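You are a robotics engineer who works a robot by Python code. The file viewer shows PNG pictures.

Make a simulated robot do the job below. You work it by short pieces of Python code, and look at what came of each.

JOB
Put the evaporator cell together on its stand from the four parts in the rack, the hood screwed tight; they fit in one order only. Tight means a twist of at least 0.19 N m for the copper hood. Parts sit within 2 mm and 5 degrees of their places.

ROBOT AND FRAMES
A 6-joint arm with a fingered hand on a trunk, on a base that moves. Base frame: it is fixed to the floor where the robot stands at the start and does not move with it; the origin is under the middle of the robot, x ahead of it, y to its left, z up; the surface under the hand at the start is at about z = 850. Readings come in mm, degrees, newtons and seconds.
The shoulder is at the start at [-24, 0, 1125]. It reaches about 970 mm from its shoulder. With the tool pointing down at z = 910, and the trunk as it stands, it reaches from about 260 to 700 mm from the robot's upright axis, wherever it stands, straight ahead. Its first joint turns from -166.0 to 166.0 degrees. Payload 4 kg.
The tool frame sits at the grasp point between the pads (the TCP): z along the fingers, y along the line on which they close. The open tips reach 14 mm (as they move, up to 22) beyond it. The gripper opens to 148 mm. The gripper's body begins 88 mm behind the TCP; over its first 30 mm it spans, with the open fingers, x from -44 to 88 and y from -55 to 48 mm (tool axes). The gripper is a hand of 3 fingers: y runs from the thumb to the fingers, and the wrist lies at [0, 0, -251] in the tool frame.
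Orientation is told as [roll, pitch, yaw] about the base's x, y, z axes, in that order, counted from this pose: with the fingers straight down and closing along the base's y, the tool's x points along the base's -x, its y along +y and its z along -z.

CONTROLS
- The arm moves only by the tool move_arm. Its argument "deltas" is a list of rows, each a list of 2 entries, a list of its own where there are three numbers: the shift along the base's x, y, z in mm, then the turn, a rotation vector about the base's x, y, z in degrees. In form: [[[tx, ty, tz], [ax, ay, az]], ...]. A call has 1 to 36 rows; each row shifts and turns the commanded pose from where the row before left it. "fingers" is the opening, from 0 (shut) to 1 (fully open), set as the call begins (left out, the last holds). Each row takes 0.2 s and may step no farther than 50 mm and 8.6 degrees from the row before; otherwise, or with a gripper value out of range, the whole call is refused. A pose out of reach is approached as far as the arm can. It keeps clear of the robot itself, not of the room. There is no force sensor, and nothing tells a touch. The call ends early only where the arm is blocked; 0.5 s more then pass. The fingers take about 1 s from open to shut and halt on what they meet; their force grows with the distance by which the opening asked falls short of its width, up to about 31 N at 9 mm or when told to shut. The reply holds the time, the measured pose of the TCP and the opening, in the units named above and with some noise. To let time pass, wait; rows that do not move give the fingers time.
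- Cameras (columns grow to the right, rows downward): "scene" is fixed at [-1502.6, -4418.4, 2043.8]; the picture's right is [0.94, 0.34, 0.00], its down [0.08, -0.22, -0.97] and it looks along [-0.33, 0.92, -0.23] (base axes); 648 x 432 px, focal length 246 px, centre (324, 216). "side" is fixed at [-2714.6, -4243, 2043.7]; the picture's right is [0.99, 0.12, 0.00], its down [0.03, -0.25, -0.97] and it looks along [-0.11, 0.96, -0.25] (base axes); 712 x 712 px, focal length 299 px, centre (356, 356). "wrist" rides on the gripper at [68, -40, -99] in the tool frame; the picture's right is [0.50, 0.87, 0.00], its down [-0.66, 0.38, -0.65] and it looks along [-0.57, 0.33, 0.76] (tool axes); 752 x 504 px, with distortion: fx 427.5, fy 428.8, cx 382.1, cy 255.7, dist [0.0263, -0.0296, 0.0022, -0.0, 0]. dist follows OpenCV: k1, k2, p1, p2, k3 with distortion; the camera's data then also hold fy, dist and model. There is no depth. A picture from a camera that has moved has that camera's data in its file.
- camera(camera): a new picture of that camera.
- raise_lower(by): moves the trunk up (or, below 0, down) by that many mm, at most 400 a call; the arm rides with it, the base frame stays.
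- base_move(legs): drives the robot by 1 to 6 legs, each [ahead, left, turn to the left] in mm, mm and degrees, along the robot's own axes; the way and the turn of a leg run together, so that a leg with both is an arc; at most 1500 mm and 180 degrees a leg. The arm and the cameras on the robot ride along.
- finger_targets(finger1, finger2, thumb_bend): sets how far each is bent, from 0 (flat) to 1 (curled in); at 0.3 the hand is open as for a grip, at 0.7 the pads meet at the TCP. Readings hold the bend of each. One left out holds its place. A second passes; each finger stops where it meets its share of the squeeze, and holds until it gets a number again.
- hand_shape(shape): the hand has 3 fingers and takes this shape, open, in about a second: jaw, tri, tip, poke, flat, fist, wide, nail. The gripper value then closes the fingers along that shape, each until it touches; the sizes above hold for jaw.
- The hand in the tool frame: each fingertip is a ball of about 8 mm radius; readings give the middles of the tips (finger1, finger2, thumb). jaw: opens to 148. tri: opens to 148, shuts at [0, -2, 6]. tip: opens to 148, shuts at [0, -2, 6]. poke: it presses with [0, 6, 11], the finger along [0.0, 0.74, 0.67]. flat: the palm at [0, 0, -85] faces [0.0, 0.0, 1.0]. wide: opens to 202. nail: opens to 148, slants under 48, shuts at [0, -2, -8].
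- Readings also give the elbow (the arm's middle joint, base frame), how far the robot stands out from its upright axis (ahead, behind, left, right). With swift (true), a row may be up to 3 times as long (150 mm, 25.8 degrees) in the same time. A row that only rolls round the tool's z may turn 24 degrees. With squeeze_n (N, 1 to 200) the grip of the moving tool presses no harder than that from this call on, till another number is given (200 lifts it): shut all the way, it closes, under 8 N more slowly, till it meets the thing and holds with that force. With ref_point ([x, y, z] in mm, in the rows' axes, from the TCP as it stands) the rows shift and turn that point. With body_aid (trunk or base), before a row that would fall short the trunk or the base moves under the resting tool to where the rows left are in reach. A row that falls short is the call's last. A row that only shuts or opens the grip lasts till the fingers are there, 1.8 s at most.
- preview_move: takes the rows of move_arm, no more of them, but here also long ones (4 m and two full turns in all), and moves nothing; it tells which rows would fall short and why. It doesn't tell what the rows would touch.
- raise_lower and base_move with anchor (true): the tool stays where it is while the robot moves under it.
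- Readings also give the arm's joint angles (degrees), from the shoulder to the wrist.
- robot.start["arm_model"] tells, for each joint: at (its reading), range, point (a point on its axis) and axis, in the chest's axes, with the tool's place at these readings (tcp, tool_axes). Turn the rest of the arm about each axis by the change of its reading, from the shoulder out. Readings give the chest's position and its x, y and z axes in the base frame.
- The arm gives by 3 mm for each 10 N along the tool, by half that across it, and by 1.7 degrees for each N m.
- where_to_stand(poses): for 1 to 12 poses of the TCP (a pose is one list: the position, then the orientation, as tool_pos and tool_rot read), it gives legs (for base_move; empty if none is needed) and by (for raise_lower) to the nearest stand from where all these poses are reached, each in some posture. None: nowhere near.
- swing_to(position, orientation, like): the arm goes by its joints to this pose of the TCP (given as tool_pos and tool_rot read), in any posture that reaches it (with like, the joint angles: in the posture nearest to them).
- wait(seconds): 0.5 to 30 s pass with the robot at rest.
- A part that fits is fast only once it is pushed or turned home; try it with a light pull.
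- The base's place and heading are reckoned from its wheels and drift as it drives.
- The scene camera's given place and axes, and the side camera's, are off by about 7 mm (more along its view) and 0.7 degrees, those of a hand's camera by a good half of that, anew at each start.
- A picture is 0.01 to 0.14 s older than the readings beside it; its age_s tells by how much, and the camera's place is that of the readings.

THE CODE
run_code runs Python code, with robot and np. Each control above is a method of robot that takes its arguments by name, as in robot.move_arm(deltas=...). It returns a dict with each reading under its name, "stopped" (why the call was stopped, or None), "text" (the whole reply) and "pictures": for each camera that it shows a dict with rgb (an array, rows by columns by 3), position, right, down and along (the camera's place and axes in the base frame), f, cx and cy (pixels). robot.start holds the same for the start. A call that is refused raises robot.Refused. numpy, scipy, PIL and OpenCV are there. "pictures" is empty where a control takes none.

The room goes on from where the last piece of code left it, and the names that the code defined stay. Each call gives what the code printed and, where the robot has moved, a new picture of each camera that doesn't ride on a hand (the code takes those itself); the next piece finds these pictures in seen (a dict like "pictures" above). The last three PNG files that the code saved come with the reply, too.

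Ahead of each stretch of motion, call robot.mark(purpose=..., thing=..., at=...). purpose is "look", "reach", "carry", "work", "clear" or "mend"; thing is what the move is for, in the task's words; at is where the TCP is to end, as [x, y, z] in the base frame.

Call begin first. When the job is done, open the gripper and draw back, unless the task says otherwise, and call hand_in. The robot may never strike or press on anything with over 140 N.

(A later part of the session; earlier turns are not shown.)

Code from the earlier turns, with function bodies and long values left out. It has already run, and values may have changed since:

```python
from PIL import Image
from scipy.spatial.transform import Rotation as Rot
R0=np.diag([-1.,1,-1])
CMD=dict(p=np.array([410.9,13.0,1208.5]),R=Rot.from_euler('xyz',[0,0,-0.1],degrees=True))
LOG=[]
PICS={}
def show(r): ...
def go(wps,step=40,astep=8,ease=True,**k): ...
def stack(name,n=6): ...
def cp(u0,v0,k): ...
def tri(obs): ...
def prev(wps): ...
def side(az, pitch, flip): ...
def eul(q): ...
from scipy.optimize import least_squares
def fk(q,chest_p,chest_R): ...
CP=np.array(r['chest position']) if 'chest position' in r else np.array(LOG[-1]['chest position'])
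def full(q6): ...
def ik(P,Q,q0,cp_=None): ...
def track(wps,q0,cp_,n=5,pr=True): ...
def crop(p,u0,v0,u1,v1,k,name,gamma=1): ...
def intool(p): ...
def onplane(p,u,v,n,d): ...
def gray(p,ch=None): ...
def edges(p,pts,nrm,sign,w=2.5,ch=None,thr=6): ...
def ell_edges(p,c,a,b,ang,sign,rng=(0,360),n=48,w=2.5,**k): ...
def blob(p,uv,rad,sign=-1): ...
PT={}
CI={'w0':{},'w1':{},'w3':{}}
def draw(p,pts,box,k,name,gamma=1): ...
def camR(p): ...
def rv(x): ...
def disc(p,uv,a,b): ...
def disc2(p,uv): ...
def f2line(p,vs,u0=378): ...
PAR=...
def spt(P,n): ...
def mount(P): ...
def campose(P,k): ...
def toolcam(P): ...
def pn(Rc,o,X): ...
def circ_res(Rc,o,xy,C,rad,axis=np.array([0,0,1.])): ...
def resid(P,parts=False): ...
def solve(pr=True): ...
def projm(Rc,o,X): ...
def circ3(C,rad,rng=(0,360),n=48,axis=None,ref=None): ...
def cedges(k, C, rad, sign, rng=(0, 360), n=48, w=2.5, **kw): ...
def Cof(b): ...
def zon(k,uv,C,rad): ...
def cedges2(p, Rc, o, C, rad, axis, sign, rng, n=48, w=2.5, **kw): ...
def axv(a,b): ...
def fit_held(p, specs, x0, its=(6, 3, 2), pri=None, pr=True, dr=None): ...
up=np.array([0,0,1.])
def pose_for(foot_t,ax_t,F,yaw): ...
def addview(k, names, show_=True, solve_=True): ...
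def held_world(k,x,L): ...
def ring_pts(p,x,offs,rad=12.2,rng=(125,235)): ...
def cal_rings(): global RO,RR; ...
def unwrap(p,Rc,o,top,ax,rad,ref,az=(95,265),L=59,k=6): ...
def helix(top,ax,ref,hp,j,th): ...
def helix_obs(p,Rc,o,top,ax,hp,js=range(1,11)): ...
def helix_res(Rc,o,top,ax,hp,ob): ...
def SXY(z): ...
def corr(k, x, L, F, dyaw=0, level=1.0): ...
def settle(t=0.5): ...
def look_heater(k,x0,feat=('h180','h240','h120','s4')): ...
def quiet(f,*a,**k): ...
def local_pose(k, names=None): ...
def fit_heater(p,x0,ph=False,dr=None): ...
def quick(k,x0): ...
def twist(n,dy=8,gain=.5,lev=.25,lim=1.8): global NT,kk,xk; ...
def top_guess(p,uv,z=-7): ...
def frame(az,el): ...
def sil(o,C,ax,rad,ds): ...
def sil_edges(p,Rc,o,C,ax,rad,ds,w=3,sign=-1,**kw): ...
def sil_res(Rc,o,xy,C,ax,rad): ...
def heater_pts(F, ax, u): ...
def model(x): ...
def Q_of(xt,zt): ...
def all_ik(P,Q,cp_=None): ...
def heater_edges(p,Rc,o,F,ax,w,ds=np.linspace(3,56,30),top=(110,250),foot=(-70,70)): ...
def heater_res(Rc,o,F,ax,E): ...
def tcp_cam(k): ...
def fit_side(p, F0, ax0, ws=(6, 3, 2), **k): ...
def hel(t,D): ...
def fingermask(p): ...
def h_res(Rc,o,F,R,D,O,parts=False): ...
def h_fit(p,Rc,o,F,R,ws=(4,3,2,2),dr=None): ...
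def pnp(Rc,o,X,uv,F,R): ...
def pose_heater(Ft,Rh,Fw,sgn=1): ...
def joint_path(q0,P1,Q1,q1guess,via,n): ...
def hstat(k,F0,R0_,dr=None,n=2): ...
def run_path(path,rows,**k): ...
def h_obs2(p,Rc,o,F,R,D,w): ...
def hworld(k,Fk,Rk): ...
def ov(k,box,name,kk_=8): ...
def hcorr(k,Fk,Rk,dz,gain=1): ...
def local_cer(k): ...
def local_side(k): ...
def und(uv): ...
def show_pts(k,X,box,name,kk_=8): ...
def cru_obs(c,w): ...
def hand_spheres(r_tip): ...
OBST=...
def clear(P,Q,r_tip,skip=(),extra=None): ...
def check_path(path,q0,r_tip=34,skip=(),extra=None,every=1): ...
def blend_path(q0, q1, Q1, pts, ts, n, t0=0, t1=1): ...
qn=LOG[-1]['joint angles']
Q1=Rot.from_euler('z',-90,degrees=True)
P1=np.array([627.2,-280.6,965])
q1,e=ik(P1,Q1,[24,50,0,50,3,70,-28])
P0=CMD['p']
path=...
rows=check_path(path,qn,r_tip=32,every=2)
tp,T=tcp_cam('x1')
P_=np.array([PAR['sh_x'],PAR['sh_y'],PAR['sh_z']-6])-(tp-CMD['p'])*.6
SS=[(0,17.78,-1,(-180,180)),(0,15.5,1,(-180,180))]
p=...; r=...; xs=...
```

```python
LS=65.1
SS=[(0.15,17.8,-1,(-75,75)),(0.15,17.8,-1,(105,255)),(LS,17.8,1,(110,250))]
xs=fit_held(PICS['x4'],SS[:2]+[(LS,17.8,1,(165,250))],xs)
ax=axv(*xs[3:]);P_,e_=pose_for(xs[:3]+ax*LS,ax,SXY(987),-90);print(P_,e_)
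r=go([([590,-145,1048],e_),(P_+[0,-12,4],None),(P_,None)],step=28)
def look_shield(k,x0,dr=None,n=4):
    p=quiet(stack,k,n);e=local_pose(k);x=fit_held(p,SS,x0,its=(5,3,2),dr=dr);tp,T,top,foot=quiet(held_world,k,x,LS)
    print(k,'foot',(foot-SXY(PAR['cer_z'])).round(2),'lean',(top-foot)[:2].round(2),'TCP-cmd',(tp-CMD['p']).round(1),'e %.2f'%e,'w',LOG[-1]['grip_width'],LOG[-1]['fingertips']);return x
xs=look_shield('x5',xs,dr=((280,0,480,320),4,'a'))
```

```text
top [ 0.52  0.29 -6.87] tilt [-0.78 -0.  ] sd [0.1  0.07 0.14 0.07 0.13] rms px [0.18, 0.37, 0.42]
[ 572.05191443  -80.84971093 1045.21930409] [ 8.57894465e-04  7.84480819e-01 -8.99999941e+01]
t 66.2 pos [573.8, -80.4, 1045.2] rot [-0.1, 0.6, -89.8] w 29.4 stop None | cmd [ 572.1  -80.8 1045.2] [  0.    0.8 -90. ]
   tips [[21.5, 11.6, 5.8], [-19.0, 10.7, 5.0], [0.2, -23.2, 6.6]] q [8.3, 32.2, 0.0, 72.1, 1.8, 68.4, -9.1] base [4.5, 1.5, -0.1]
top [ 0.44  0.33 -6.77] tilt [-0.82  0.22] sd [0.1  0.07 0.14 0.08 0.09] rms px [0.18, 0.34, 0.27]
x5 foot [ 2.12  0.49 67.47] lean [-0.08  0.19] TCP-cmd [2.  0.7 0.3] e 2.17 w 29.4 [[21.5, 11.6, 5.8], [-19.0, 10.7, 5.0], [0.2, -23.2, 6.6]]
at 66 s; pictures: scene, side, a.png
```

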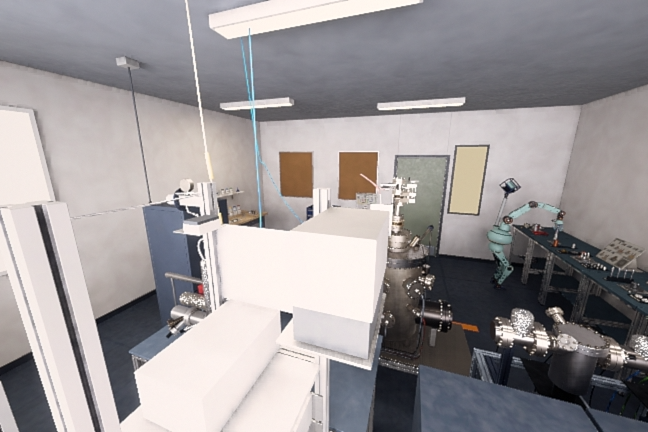

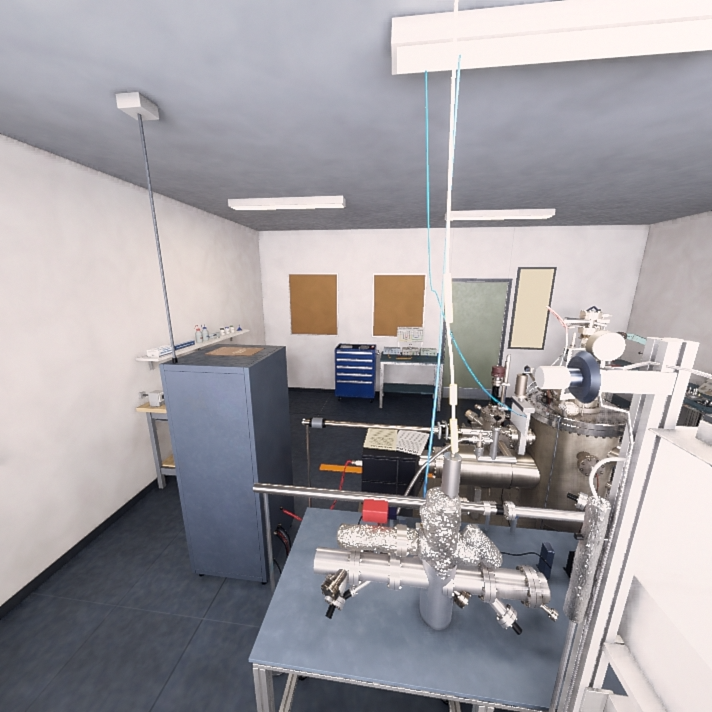

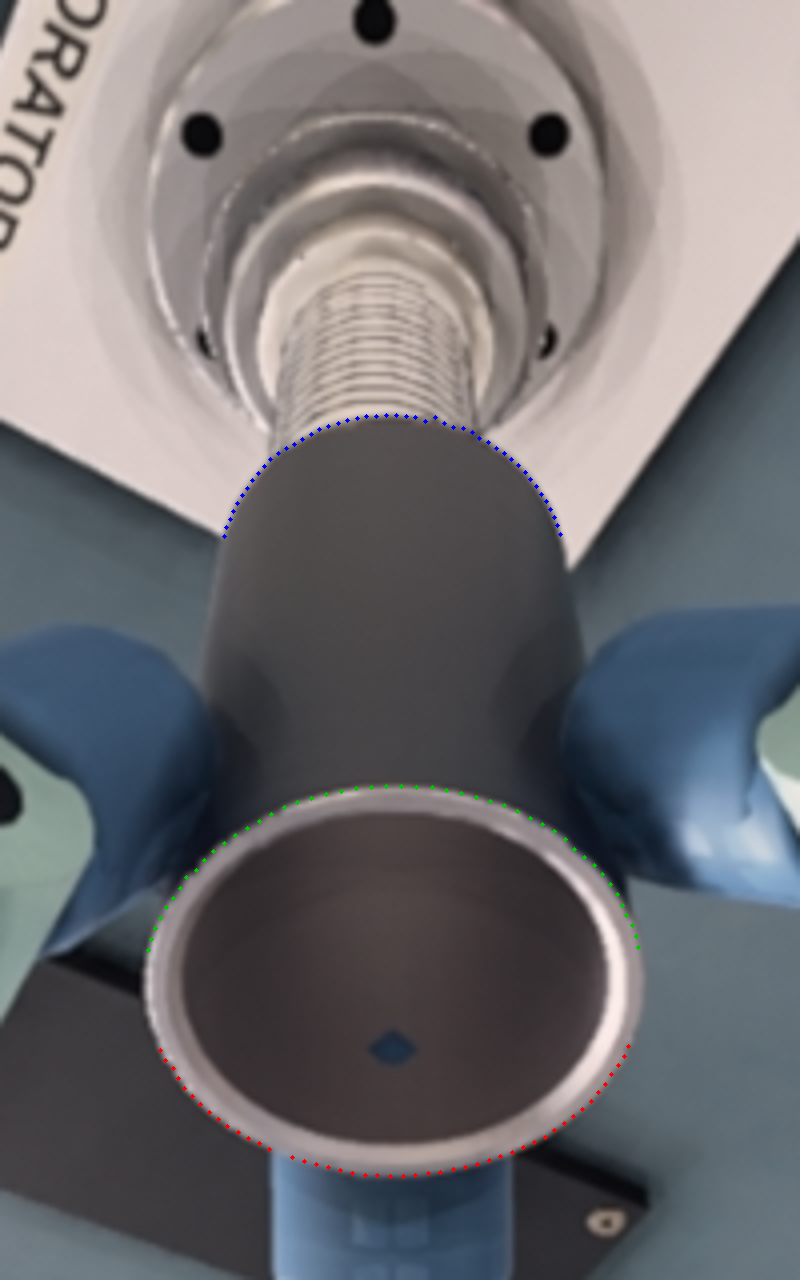

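```python
local_pose('x5',['h60','h180'])
P_,e_=corr('x5',xs,LS,SXY(PAR['cer_z']+4));P_[0]+=0.3;print(P_,e_)
r=go([(np.r_[P_[:2],CMD['p'][2]-5],e_),(P_,None)],step=11)
xs=look_shield('x6',xs,dr=((280,0,480,320),4,'a'))
```

```text
TCP [ 574.    -79.99 1045.7 ] [ -0.15   0.64 -89.81] top [ 574.34  -79.63 1052.47] foot [574.42 -79.83 987.37] stand 572.35 -80.42 919.18
[570.35128856 -81.61778044 981.6147788 ] [-7.33738014e-02  9.59326070e-01 -9.00011237e+01]
t 67.9 pos [572.7, -81.6, 987.9] rot [0.3, 0.7, -89.7] w 29.9 stop None | cmd [570.4 -81.6 981.6] [ -0.1   1.  -90. ]
   tips [[21.4, 10.0, 5.8], [-19.2, 11.5, 5.6], [0.2, -23.2, 6.6]] q [8.4, 35.3, 0.0, 76.5, 2.1, 60.7, -9.6] base [4.5, 1.5, -0.1]
top [ 23.66  -7.14 -17.71] tilt [-17.6    4.89] sd [0.44 0.34 1.35 0.14 0.19] rms px [0.93, 0.98]
x6 foot [-2.1   3.84 24.89] lean [-5.55 18.75] TCP-cmd [1.6 0.4 7.1] e 0.14 w 29.9 [[21.4, 10.0, 5.8], [-19.2, 11.5, 5.6], [0.2, -23.2, 6.6]]
at 68 s; pictures: scene, side, a.png
```

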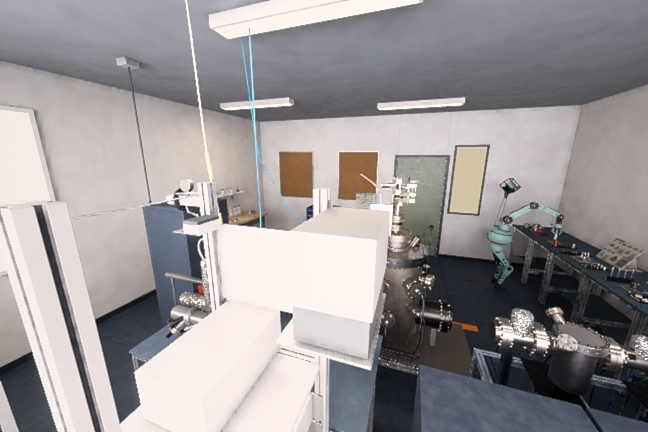

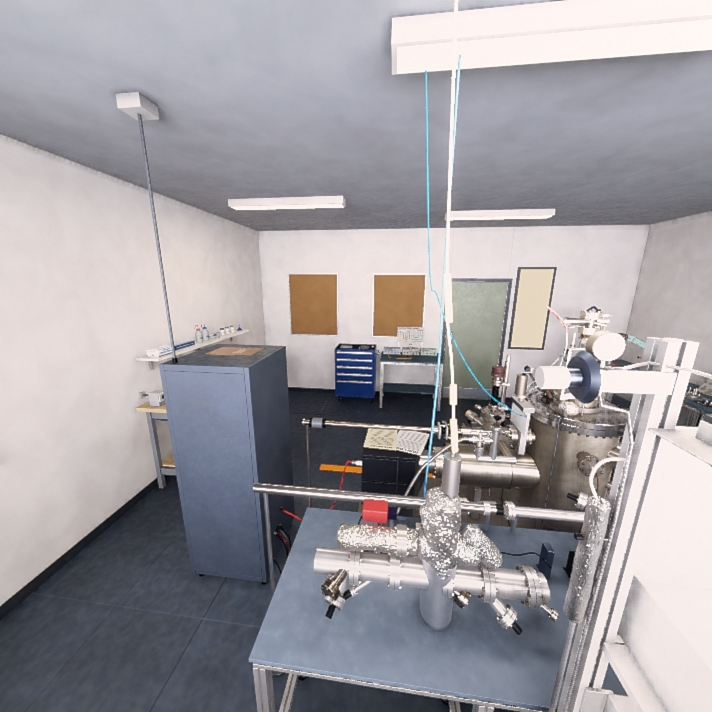

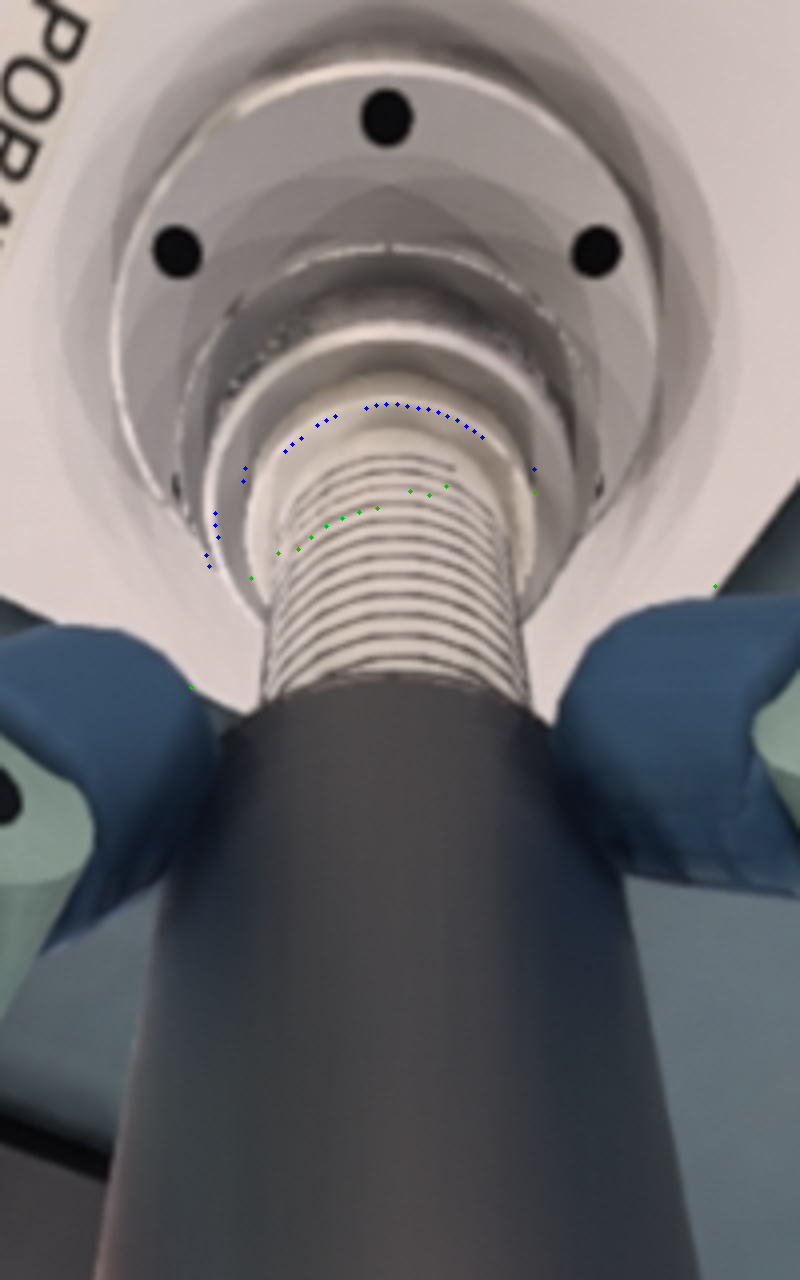

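```python
p=PICS['x6']
Image.fromarray(p['rgb']).resize((1504,1008),Image.LANCZOS).save('a.png')
crop(p,300,90,460,230,8,'b',0.7)
crop(PICS['x1'],335,110,415,150,14,'c',0.45)
Rc,o=campose(PAR,'x6');f6=cp(280,0,4)
print(zon('x6',f6(398,678),SXY(0),17.8))
```

```text
[563.6  -64.92 981.56]
at 68 s; pictures: a.png, b.png, c.png
```

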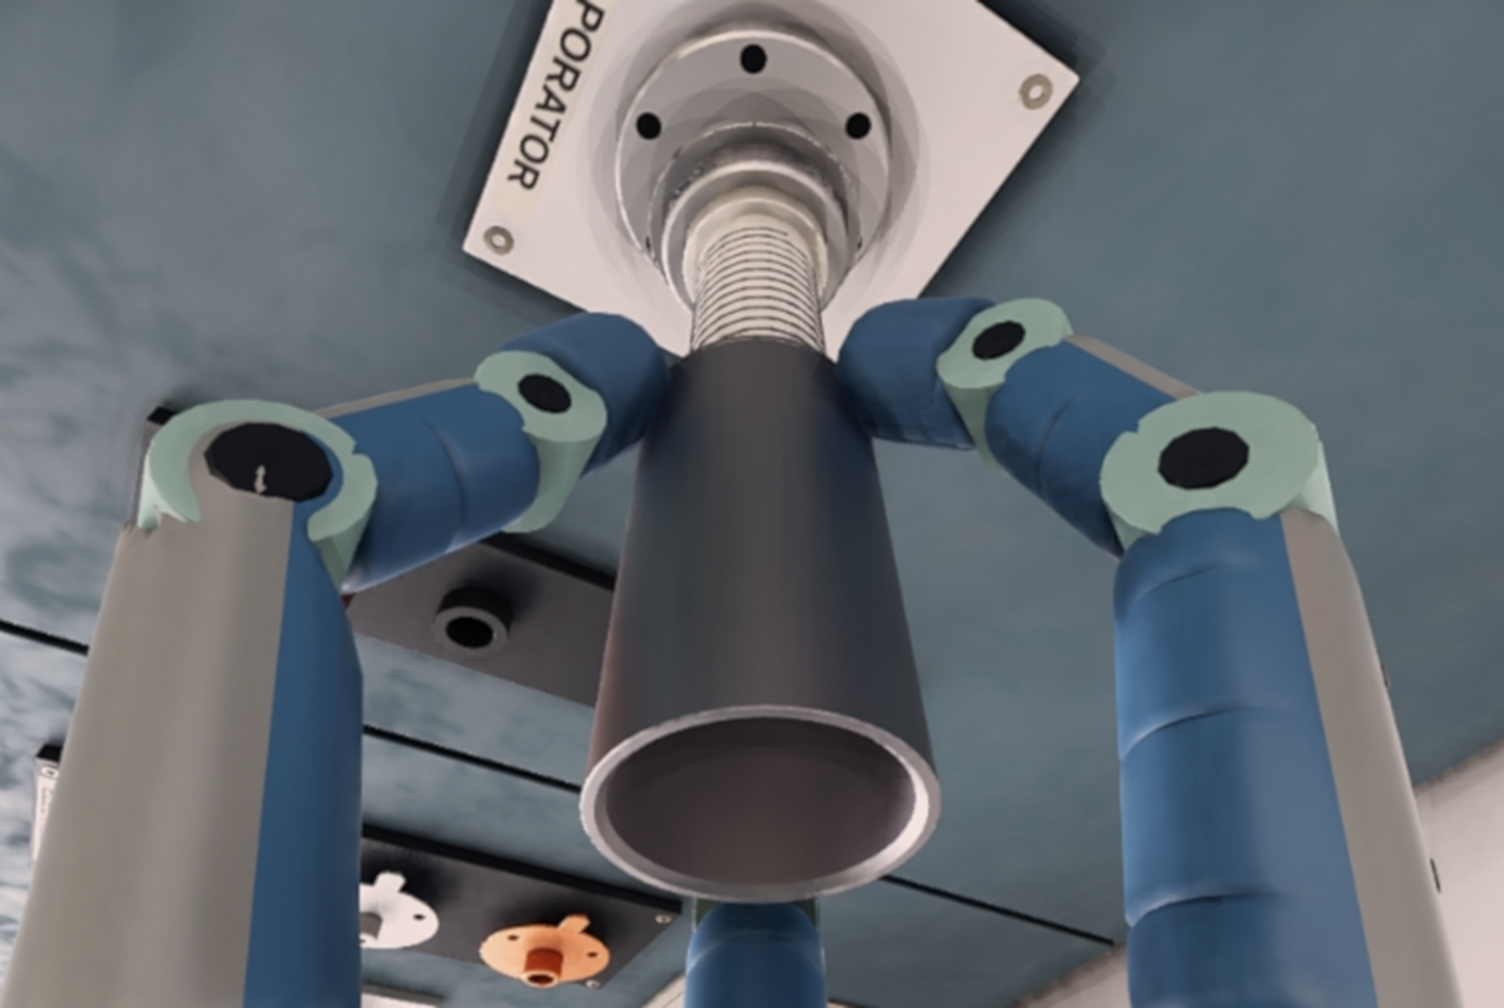

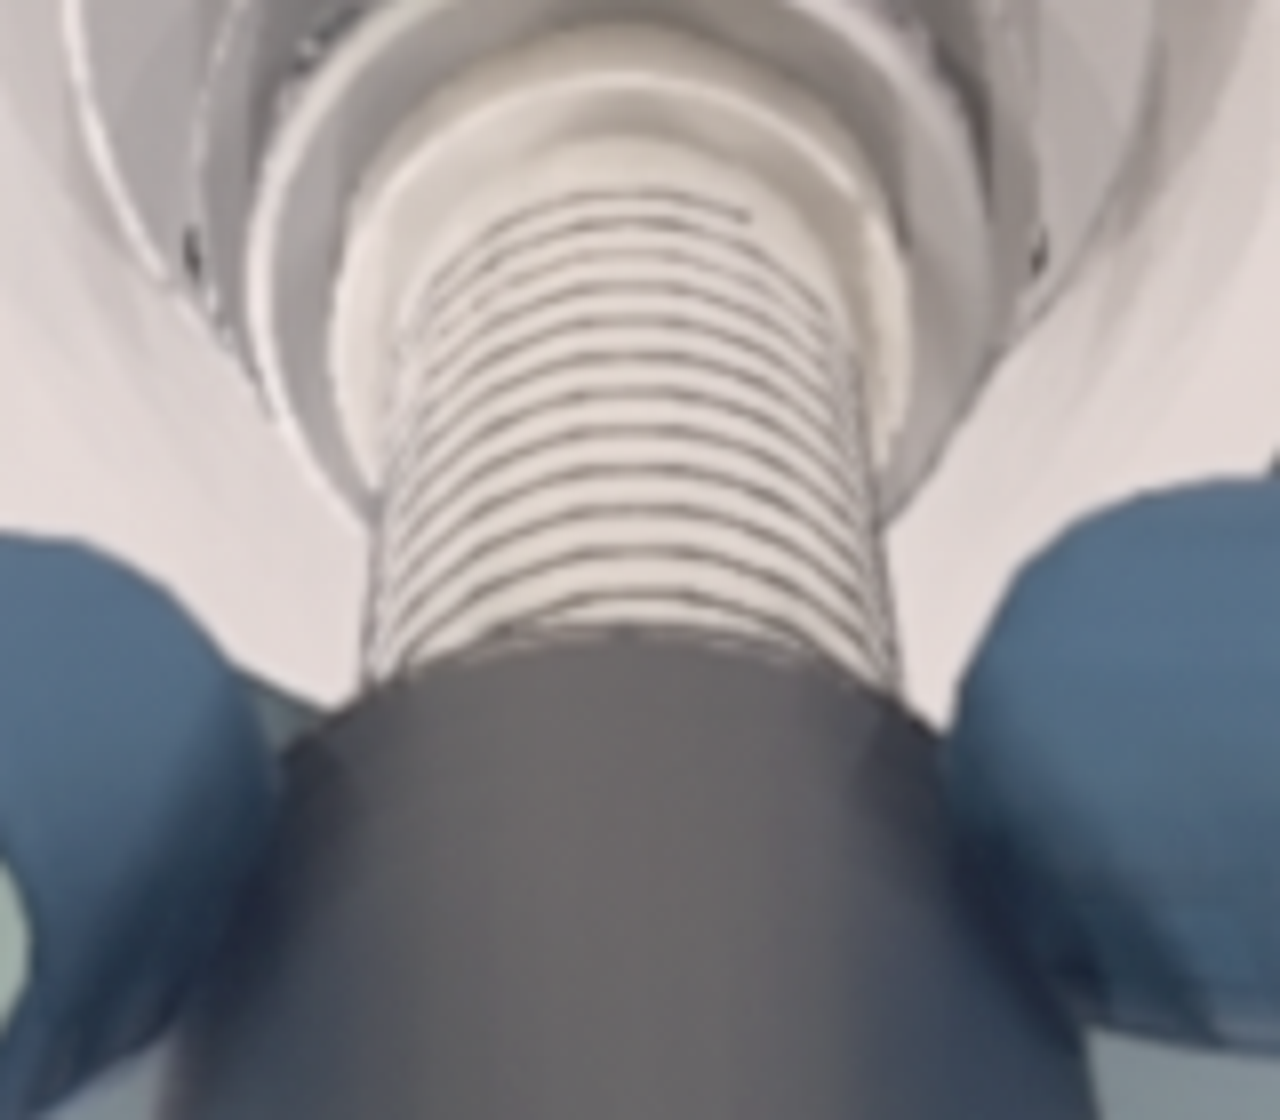

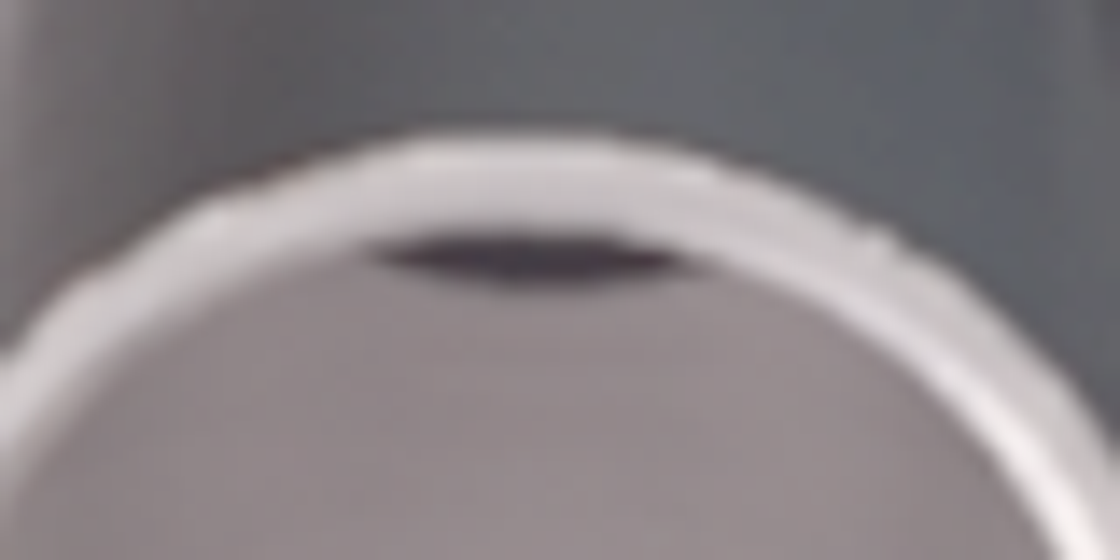

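```python
x0=np.r_[top_guess(p,(380,400),-55),0,0];print(x0)
SS2=[SS[0],SS[1],(LS,17.8,1,(145,215))]
xs=fit_held(p,SS2,x0,its=(10,6,3,2),dr=((270,140,490,470),4,'a'));_=held_world('x6',xs,LS)
robot.mark(purpose='mend',thing='shield: it is upside down, regrip it from the side',at=[584,-82,1010])
r=go([(CMD['p']+[0,0,7.0],None)],step=4)
p=stack('x7',4);local_pose('x7');xs=fit_held(p,SS2,xs,its=(8,4,2));_=held_world('x7',xs,LS)
```

```text
[  2.01739861  -0.24093154 -55.           0.           0.        ]
top [  1.14   0.27 -56.31] tilt [-0.72 -0.2 ] sd [0.07 0.05 0.05 0.07 0.09] rms px [0.23, 0.31, 0.66]
TCP [572.   -81.21 988.74] [  0.15   0.78 -89.73] top [ 572.12  -80.84 1045.07] foot [572.06 -80.77 979.97] stand 572.35 -80.42 919.18
t 68.8 pos [571.3, -82.3, 990.4] rot [0.0, 0.7, -89.7] w 29.6 stop None | cmd [570.4 -81.6 988.6] [ -0.1   1.  -90. ]
   tips [[21.2, 11.3, 6.2], [-19.6, 11.2, 5.8], [0.2, -23.2, 6.6]] q [8.4, 35.1, 0.0, 76.4, 2.1, 61.1, -9.6] base [4.5, 1.5, -0.1]
pos sd [0. 0. 0.] dir sd [0. 0. 0.]
[ 533.1  -15.6 1089.8] taken
top [  0.85   0.17 -55.01] tilt [-0.67 -0.03] sd [0.07 0.05 0.05 0.07 0.09] rms px [0.21, 0.26, 0.63]
TCP [571.95 -81.1  989.89] [-2.000e-02  7.900e-01 -8.971e+01] top [ 572.13  -81.   1044.9 ] foot [572.08 -80.87 979.8 ] stand 572.35 -80.42 919.18
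at 69 s; pictures: scene, side, a.png
```

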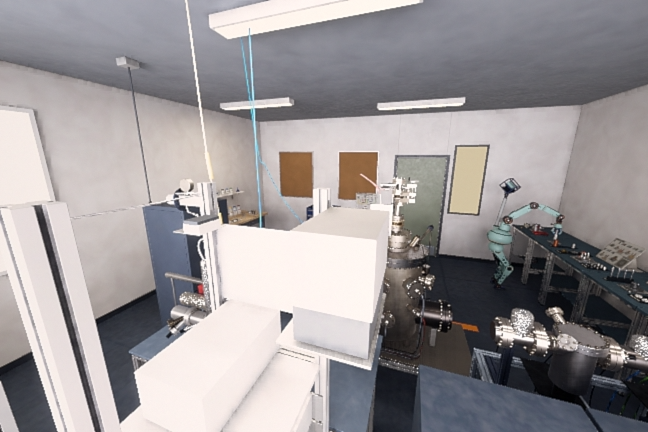

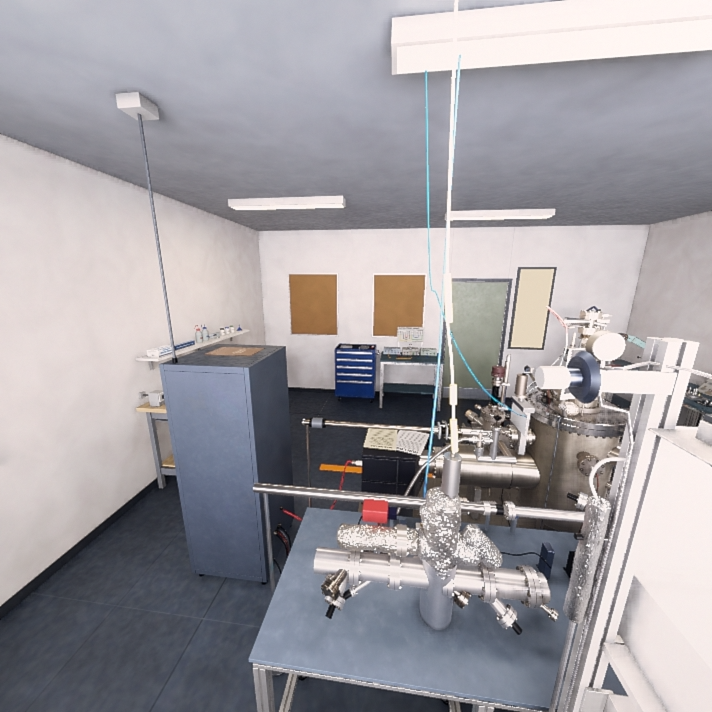

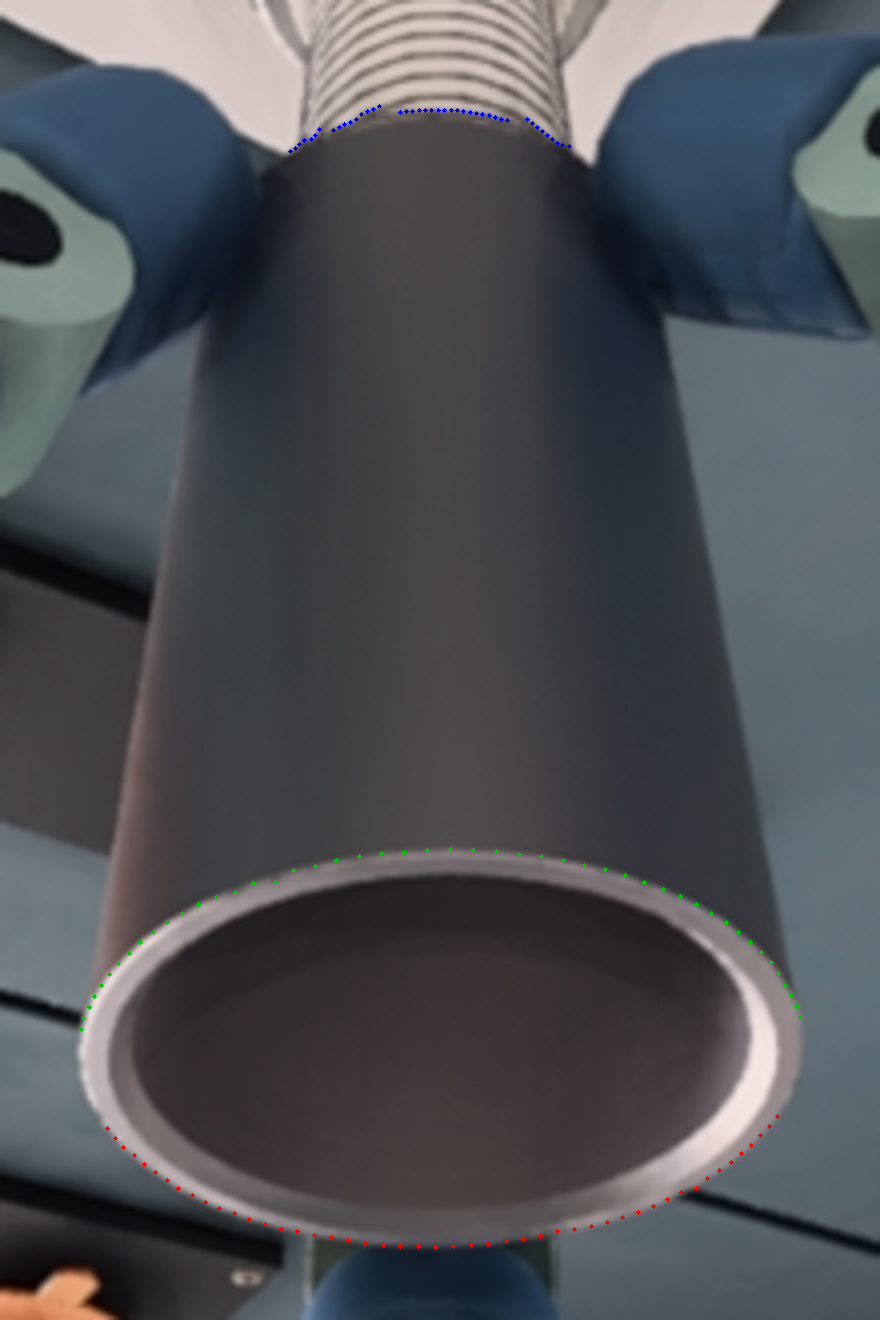

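```python
OBST.pop('shield');OBST['shield']=(572.1,-80.9,17.8,1045)
G=np.array([572.1,-80.9,1011.8]);Q0=CMD['R'];T0=Q0.as_matrix()@R0
off=tcp_cam('x7')[0]-CMD['p'];print(off)
Qs=Q_of(-up,[0,-1,0]);g0=T0.T@(G-(CMD['p']+off));g1=np.array([0,-11.5,4.5]);print(g0)
offE=np.array([1.5,-0.3,-0.9])
path=[(CMD['p'].copy(),Q0)]*2;n=14
for t in np.linspace(0,1,n+1)[1:]:
    s=np.clip((t-.07)/.93,0,1);s=.3*(.5-.5*np.cos(np.pi*s))+.7*s;Q=Rot.from_rotvec(s*(Qs*Q0.inv()).as_rotvec())*Q0
    g=np.array([g0[0]*(1-s),g0[1]+(g1[1]-g0[1])*min(1,t/.25),g0[2]+(g1[2]-g0[2])*s])
    path.append((G-Q.as_matrix()@R0@g-(off+(offE-off)*s),Q))
rows=check_path(path,LOG[-1]['joint angles'],r_tip=48)
print(robot.preview_move(deltas=rows)['text'])
q=track([(path[-1][0],Qs)],[-15,50,0,75,-80,100,50],CP)
Qf=Q_of(up,[0,-1,0])
for sg in(-1,):
    track([(path[-1][0]+[0,0,25],Qs),([572,-76,1040],Rot.from_rotvec([0,sg*-np.pi/2,0])*Qs),([561,-76,1030],Qf),([561,-76,947],Qf)],q,CP)
```

```text
[1.59767077 0.51988431 1.27139913]
[  0.56476607   0.1229817  -21.90761257]
[570. -82. 989.] [  9.  35.  77.   2.  61. -10.] e0.0 step 0 0.0 ('shield', 16.6)
[570. -82. 989.] [  9.  35.  77.   2.  61. -10.] e0.0 step 0 0.0 ('shield', 16.6)
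[574. -82. 989.] [  9.  36.  76.   2.  61. -10.] e0.0 step 3 0.1 ('shield', 17.0)
[577. -83. 990.] [ 6. 36. 76. -4. 61. -4.] e0.0 step 4 5.3 ('shield', 15.4)
[580. -85. 993.] [  4.  36.  75. -11.  61.   2.] e0.0 step 4 6.1 ('shield', 12.9)
[582. -87. 995.] [  1.  36.  75. -19.  62.   8.] e0.0 step 3 6.8 ('shield', 11.6)
[582. -88. 998.] [ -2.  37.  76. -28.  64.  15.] e0.0 step 3 7.4 ('shield', 12.0)
[ 582.  -88. 1001.] [ -4.  38.  76. -36.  66.  22.] e0.0 step 3 7.8 ('shield', 12.2)
[ 582.  -88. 1004.] [ -7.  40.  76. -44.  70.  28.] e0.0 step 3 8.1 ('shield', 12.3)
[ 582.  -87. 1007.] [-10.  42.  75. -52.  75.  33.] e0.0 step 3 8.2 ('shield', 10.8)
[ 582.  -85. 1009.] [-12.  45.  75. -58.  80.  37.] e0.0 step 3 8.1 ('shield', 9.3)
[ 582.  -84. 1011.] [-13.  48.  73. -64.  85.  41.] e0.0 step 3 7.8 ('shield', 8.2)
[ 582.  -82. 1012.] [-14.  51.  72. -69.  90.  43.] e0.0 step 2 7.3 ('shield', 7.4)
[ 582.  -80. 1013.] [-15.  55.  71. -73.  94.  45.] e0.0 step 2 6.8 ('shield', 7.0)
[ 582.  -78. 1013.] [-16.  58.  69. -77.  99.  46.] e0.0 step 2 6.1 ('shield', 6.8)
[ 582.  -76. 1013.] [-16.  60.  68. -80. 102.  47.] e0.0 step 2 5.3 ('shield', 6.8)
rows 16 max step 4.3 8.2
every row is in reach
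fingertips at the last pose, as now bent (base frame): [[595.0, -82.0, 991.0], [594.0, -82.0, 1032.0], [560.0, -82.0, 1012.0]]
[ 582.  -76. 1013.] q [-16.  60.  68. -80. 102.  47.] err 0.0 min q5 100 elbow [ 324.   94. 1232.] wrist [ 582.  175. 1013.]
[ 582.  -76. 1038.] q [-16.  58.  69. -80. 103.  45.] err 0.0 min q5 102 elbow [ 319.   93. 1249.] wrist [ 582.  175. 1038.]
[ 572  -76 1040] q [-16.  56.  72. -80. 103. -43.] err 0.0 min q5 103 elbow [ 315.   93. 1259.] wrist [ 572.  175. 1040.]
[ 561  -76 1030] q [ -16.   56.   75.  -79.  102. -131.] err 0.0 min q5 102 elbow [ 314.   94. 1261.] wrist [ 561.  175. 1030.]
[561 -76 947] q [ -16.   66.   69.  -78.  101. -126.] err 0.0 min q5 101 elbow [ 332.  100. 1197.] wrist [561. 175. 947.]
at 69 s; pictures: scene, side
```

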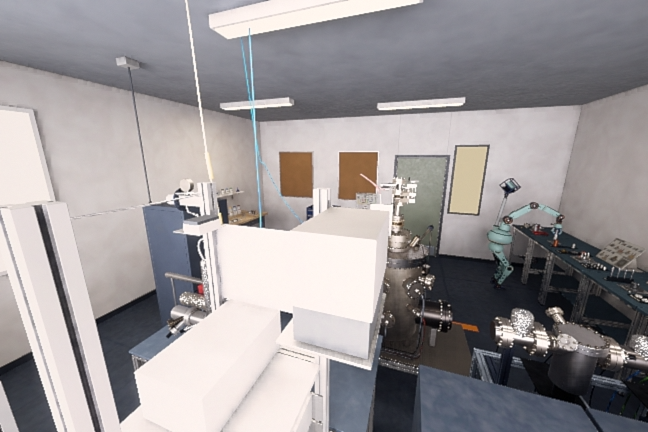

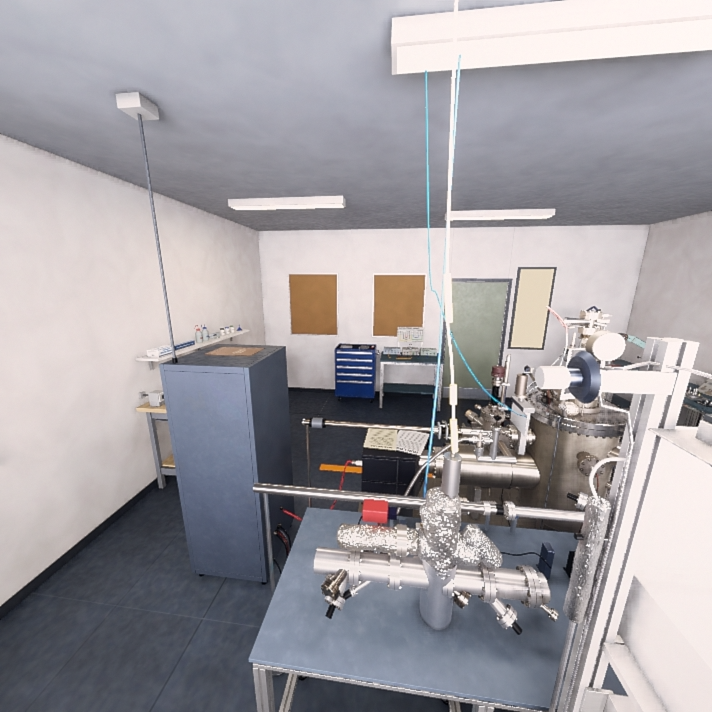

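```python
r=robot.move_arm(deltas=[[[0,0,0],[0,0,0]]],fingers=84/148);LOG.append(r);show(r)
p=stack('x8',3);local_pose('x8');xs=fit_held(p,SS2,xs,its=(8,4,2));tp,T,top,foot=held_world('x8',xs,LS)
if np.linalg.norm(top[:2]-G[:2])<2 and abs(top[2]-1044.9)<2:
    r=run_path(path[2:],rows[2:])
    p=stack('x9',6)
Image.fromarray(p['rgb']).resize((1504,1008),Image.LANCZOS).save('a.png')
```

```text
t 70.0 pos [571.5, -82.2, 989.1] rot [-0.1, 0.7, -89.8] w 83.5 stop None | cmd [570.4 -81.6 988.6] [ -0.1   1.  -90. ]
   tips [[43.2, 25.3, 6.0], [-42.8, 25.4, 6.4], [-0.1, -50.6, 6.2]] q [8.4, 35.2, 0.0, 76.5, 2.0, 61.0, -9.5] base [4.5, 1.5, -0.1]
pos sd [0. 0. 0.] dir sd [0. 0. 0.]
[ 533.6  -16.5 1088.6] taken
top [ 1.040e+00  3.000e-02 -5.643e+01] tilt [-0.62  0.03] sd [0.07 0.05 0.05 0.07 0.1 ] rms px [0.26, 0.33, 1.02]
TCP [571.9  -81.09 988.63] [ -0.11   0.75 -89.79] top [ 572.03  -80.79 1045.07] foot [571.94 -80.65 979.97] stand 572.35 -80.42 919.18
code76:5: UserWarning: Gimbal lock detected. Setting third angle to zero since it is not possible to uniquely determine all angles.
  r=run_path(path[2:],rows[2:])
t 73.2 pos [583.7, -76.3, 1012.7] rot [-76.8, -89.9, -13.2] w 83.9 stop None | cmd [ 582.1  -76.1 1012.7] [-90. -90.   0.]
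   tips [[43.2, 25.3, 6.0], [-42.8, 25.4, 6.4], [-0.1, -50.6, 6.2]] q [-15.8, 60.7, 0.0, 67.1, -80.2, 102.4, 46.3] base [4.5, 1.5, -0.1]
pos sd [0. 0. 0.] dir sd [0. 0. 0.]
[545.   23.4 943.2] taken
at 73 s; pictures: scene, side, a.png
```

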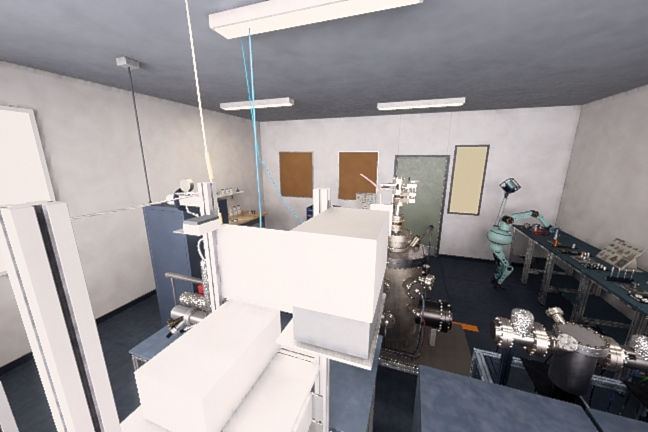

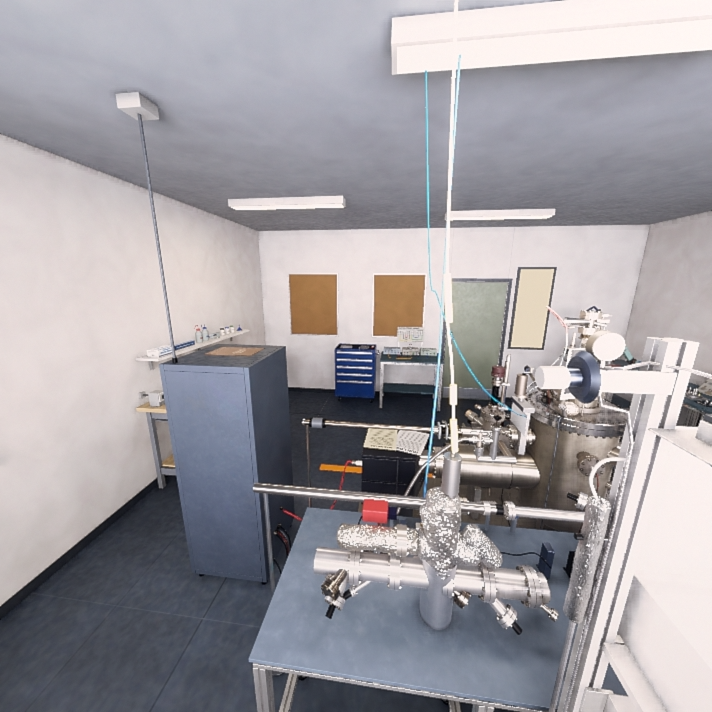

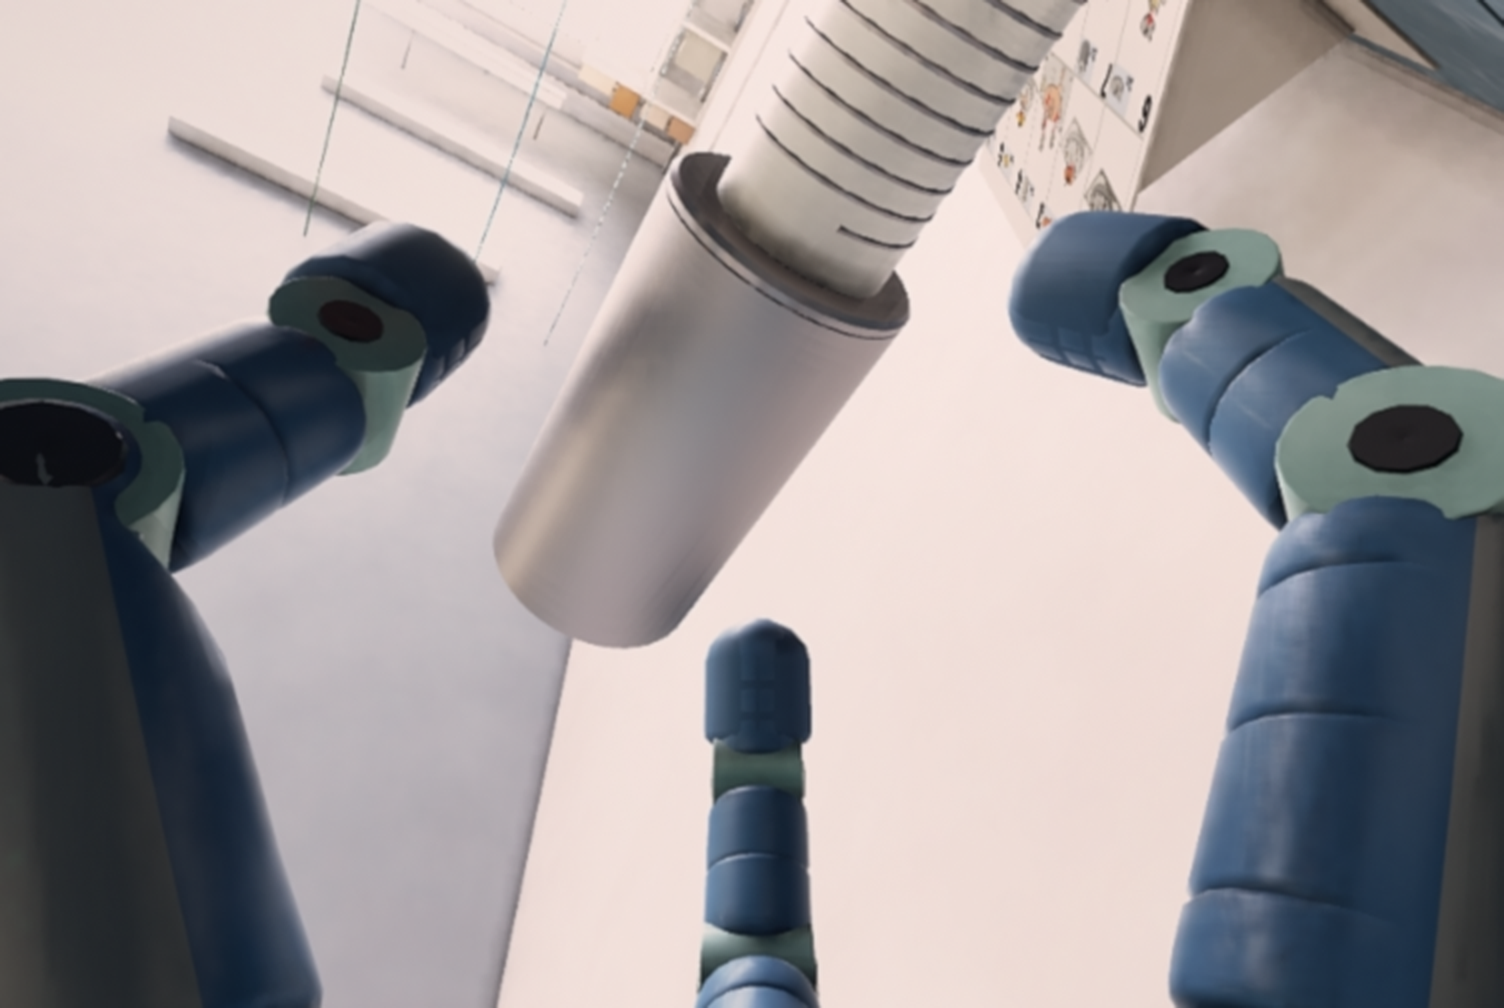

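```python
import warnings;warnings.filterwarnings('ignore')
def fit_cyl(p,A0,ax0,rad,L,ends,ds,ws=(8,4,2),dr=None,freeL=False,ch=None,thr=5,pr=True):
    # cylinder from point A along ax in the tool frame; ends: (offset or 'L', radius, range)
    Rt,ot=toolcam(PAR);e1=np.cross(ax0,[0,1.,0]);e1/=np.linalg.norm(e1);e2=np.cross(ax0,e1)
    def m(x): a=ax0+np.radians(x[3])*e1+np.radians(x[4])*e2;return x[:3],a/np.linalg.norm(a)
    x=np.r_[A0,0,0,L];off_=lambda e,x:(x[5]+e[0][1] if isinstance(e[0],tuple) else e[0])
    for w in ws:
        A,a=m(x);S=sil_edges(p,Rt,ot,A,a,rad,ds,w,sign=0,thr=thr,ch=ch)
        E=[cedges2(p,Rt,ot,A+a*off_(e,x),e[1],a,0,e[2],n=30,w=w,thr=thr,ch=ch) for e in ends]
        def f(x):
            A,a=m(x);return np.concatenate([sil_res(Rt,ot,und(s),A,a,rad) for s in S if len(s)]+[circ_res(Rt,ot,und(c),A+a*off_(e,x),e[1],a) for c,e in zip(E,ends) if len(c)]+[[(x[5]-L)*(.01 if freeL else 100)]])
        s=least_squares(f,x,loss='cauchy',f_scale=.4 if w<4 else 1.5);x=s.x
    A,a=m(x)
    if pr:print('A',A.round(2),'axis',a.round(4),'mid',(A+a*x[5]/2).round(2),'L %.2f'%x[5],'med',np.median(np.abs(s.fun)).round(2),'n',len(s.fun))
    if dr:draw(p,S+[e for e in E if len(e)],*dr)
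    return A,a
p=PICS['x9'];tp,T=tcp_cam('x9');print(tp-CMD['p'])
A0=T.T@(np.array([572.1,-80.9,978.5])-tp);a0=T.T@up;print(A0,a0)
ENDS=[(0.3,17.8,(-85,-50)),(0.3,17.8,(55,85)),(('L',-.3),17.8,(105,255))]
As,as_=fit_cyl(p,A0,a0,17.8,66,ENDS,np.linspace(3,63,30),dr=((230,50,480,340),4,'a'),freeL=True);print(tp+T@As)
```

```text
[ 3.00098414  0.79759681 -2.10000963]
[ 32.12698959 -12.91834874   5.63390329] [-9.99996367e-01 -2.50972479e-03 -9.83153365e-04]
A [ 32.71 -12.33   4.4 ] axis [-0.9994  0.0121  0.0316] mid [ -1.2  -11.93   5.47] L 67.86 med 0.16 n 142
[572.68324899 -79.6681979  977.9174033 ]
at 73 s; pictures: a.png
```

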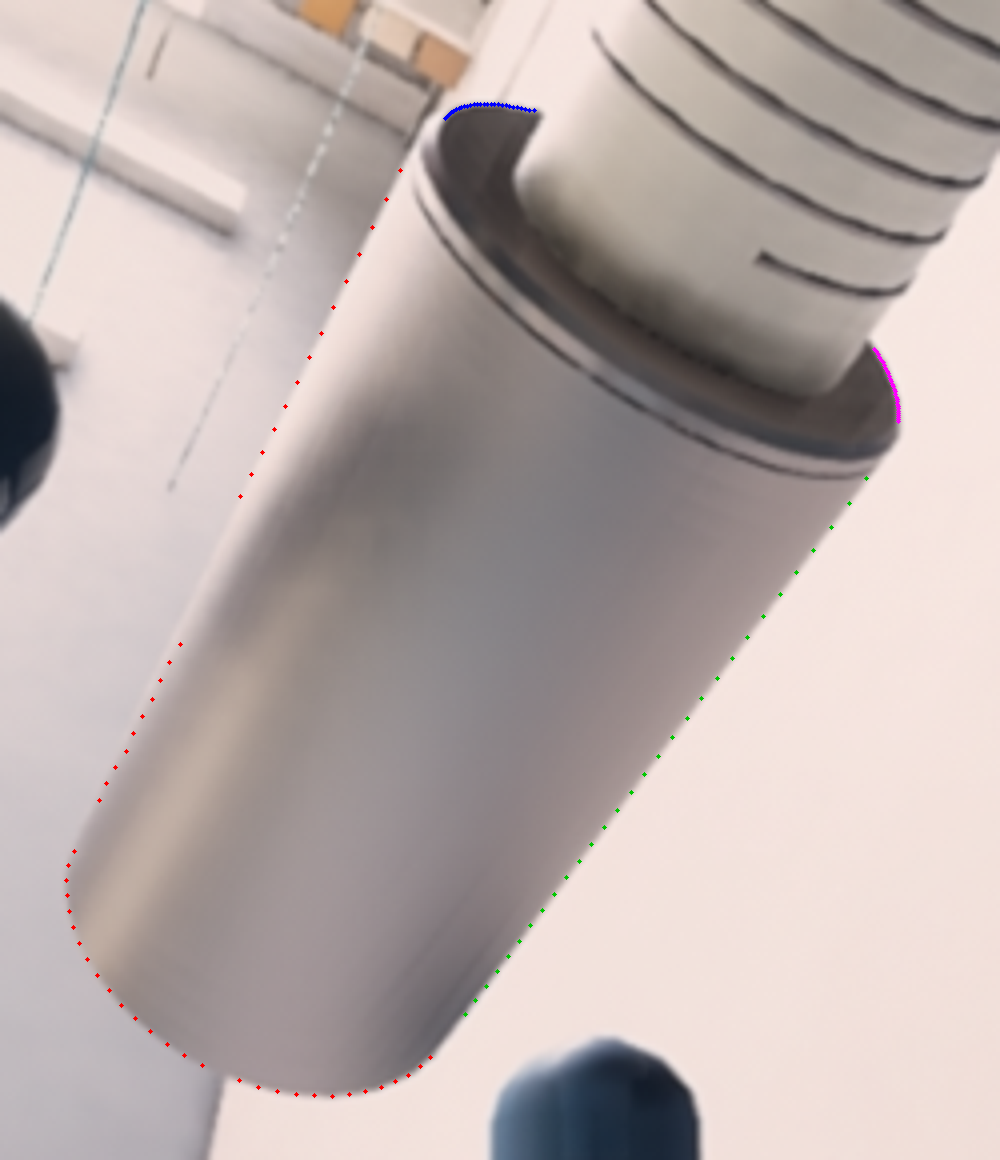

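```python
def gop(wps,**k): return go([(P,None if Q is None else eul(Q)) for P,Q in wps],**k)
r=go([(CMD['p']+[-0.7,-1,0],None)],fingers=0.0,squeeze_n=9)
for i in range(2):
    r=robot.wait(seconds=0.5);LOG.append(r);print(r['time'],r['fingertips'],r['bend'],r['grip_width'])
p=stack('x10',4)
As,as_=fit_cyl(p,As+[0,1,-1],as_,17.8,66.5,ENDS,np.linspace(3,63,30),dr=((230,50,530,340),4,'a'))
```

```text
t 73.9 pos [582.8, -76.1, 1012.6] rot [-76.6, -89.9, -13.4] w 68.5 stop None | cmd [ 581.4  -77.1 1012.7] [-90. -90.   0.]
   tips [[36.8, 21.0, 5.8], [-37.1, 21.5, 6.0], [0.9, -41.7, 6.3]] q [-15.8, 60.4, 0.0, 67.7, -80.1, 102.3, 46.7] base [4.5, 1.5, -0.1]
74.5 [[29.8, 17.1, 5.6], [-30.1, 16.5, 5.4], [0.1, -33.7, 5.9]] [0.56, 0.55, 0.56] 51.4
75.0 [[22.7, 14.4, 7.1], [-25.0, 13.8, 5.9], [-0.2, -34.5, 6.5]] [0.59, 0.59, 0.56] 44.7
pos sd [0. 0. 0.] dir sd [0. 0. 0.]
[544.   22.5 943.2] taken
A [ 33.04 -10.24   3.74] axis [-1.     -0.0034  0.0051] mid [ -0.21 -10.36   3.91] L 66.50 med 0.21 n 136
at 75 s; pictures: scene, side, a.png
```

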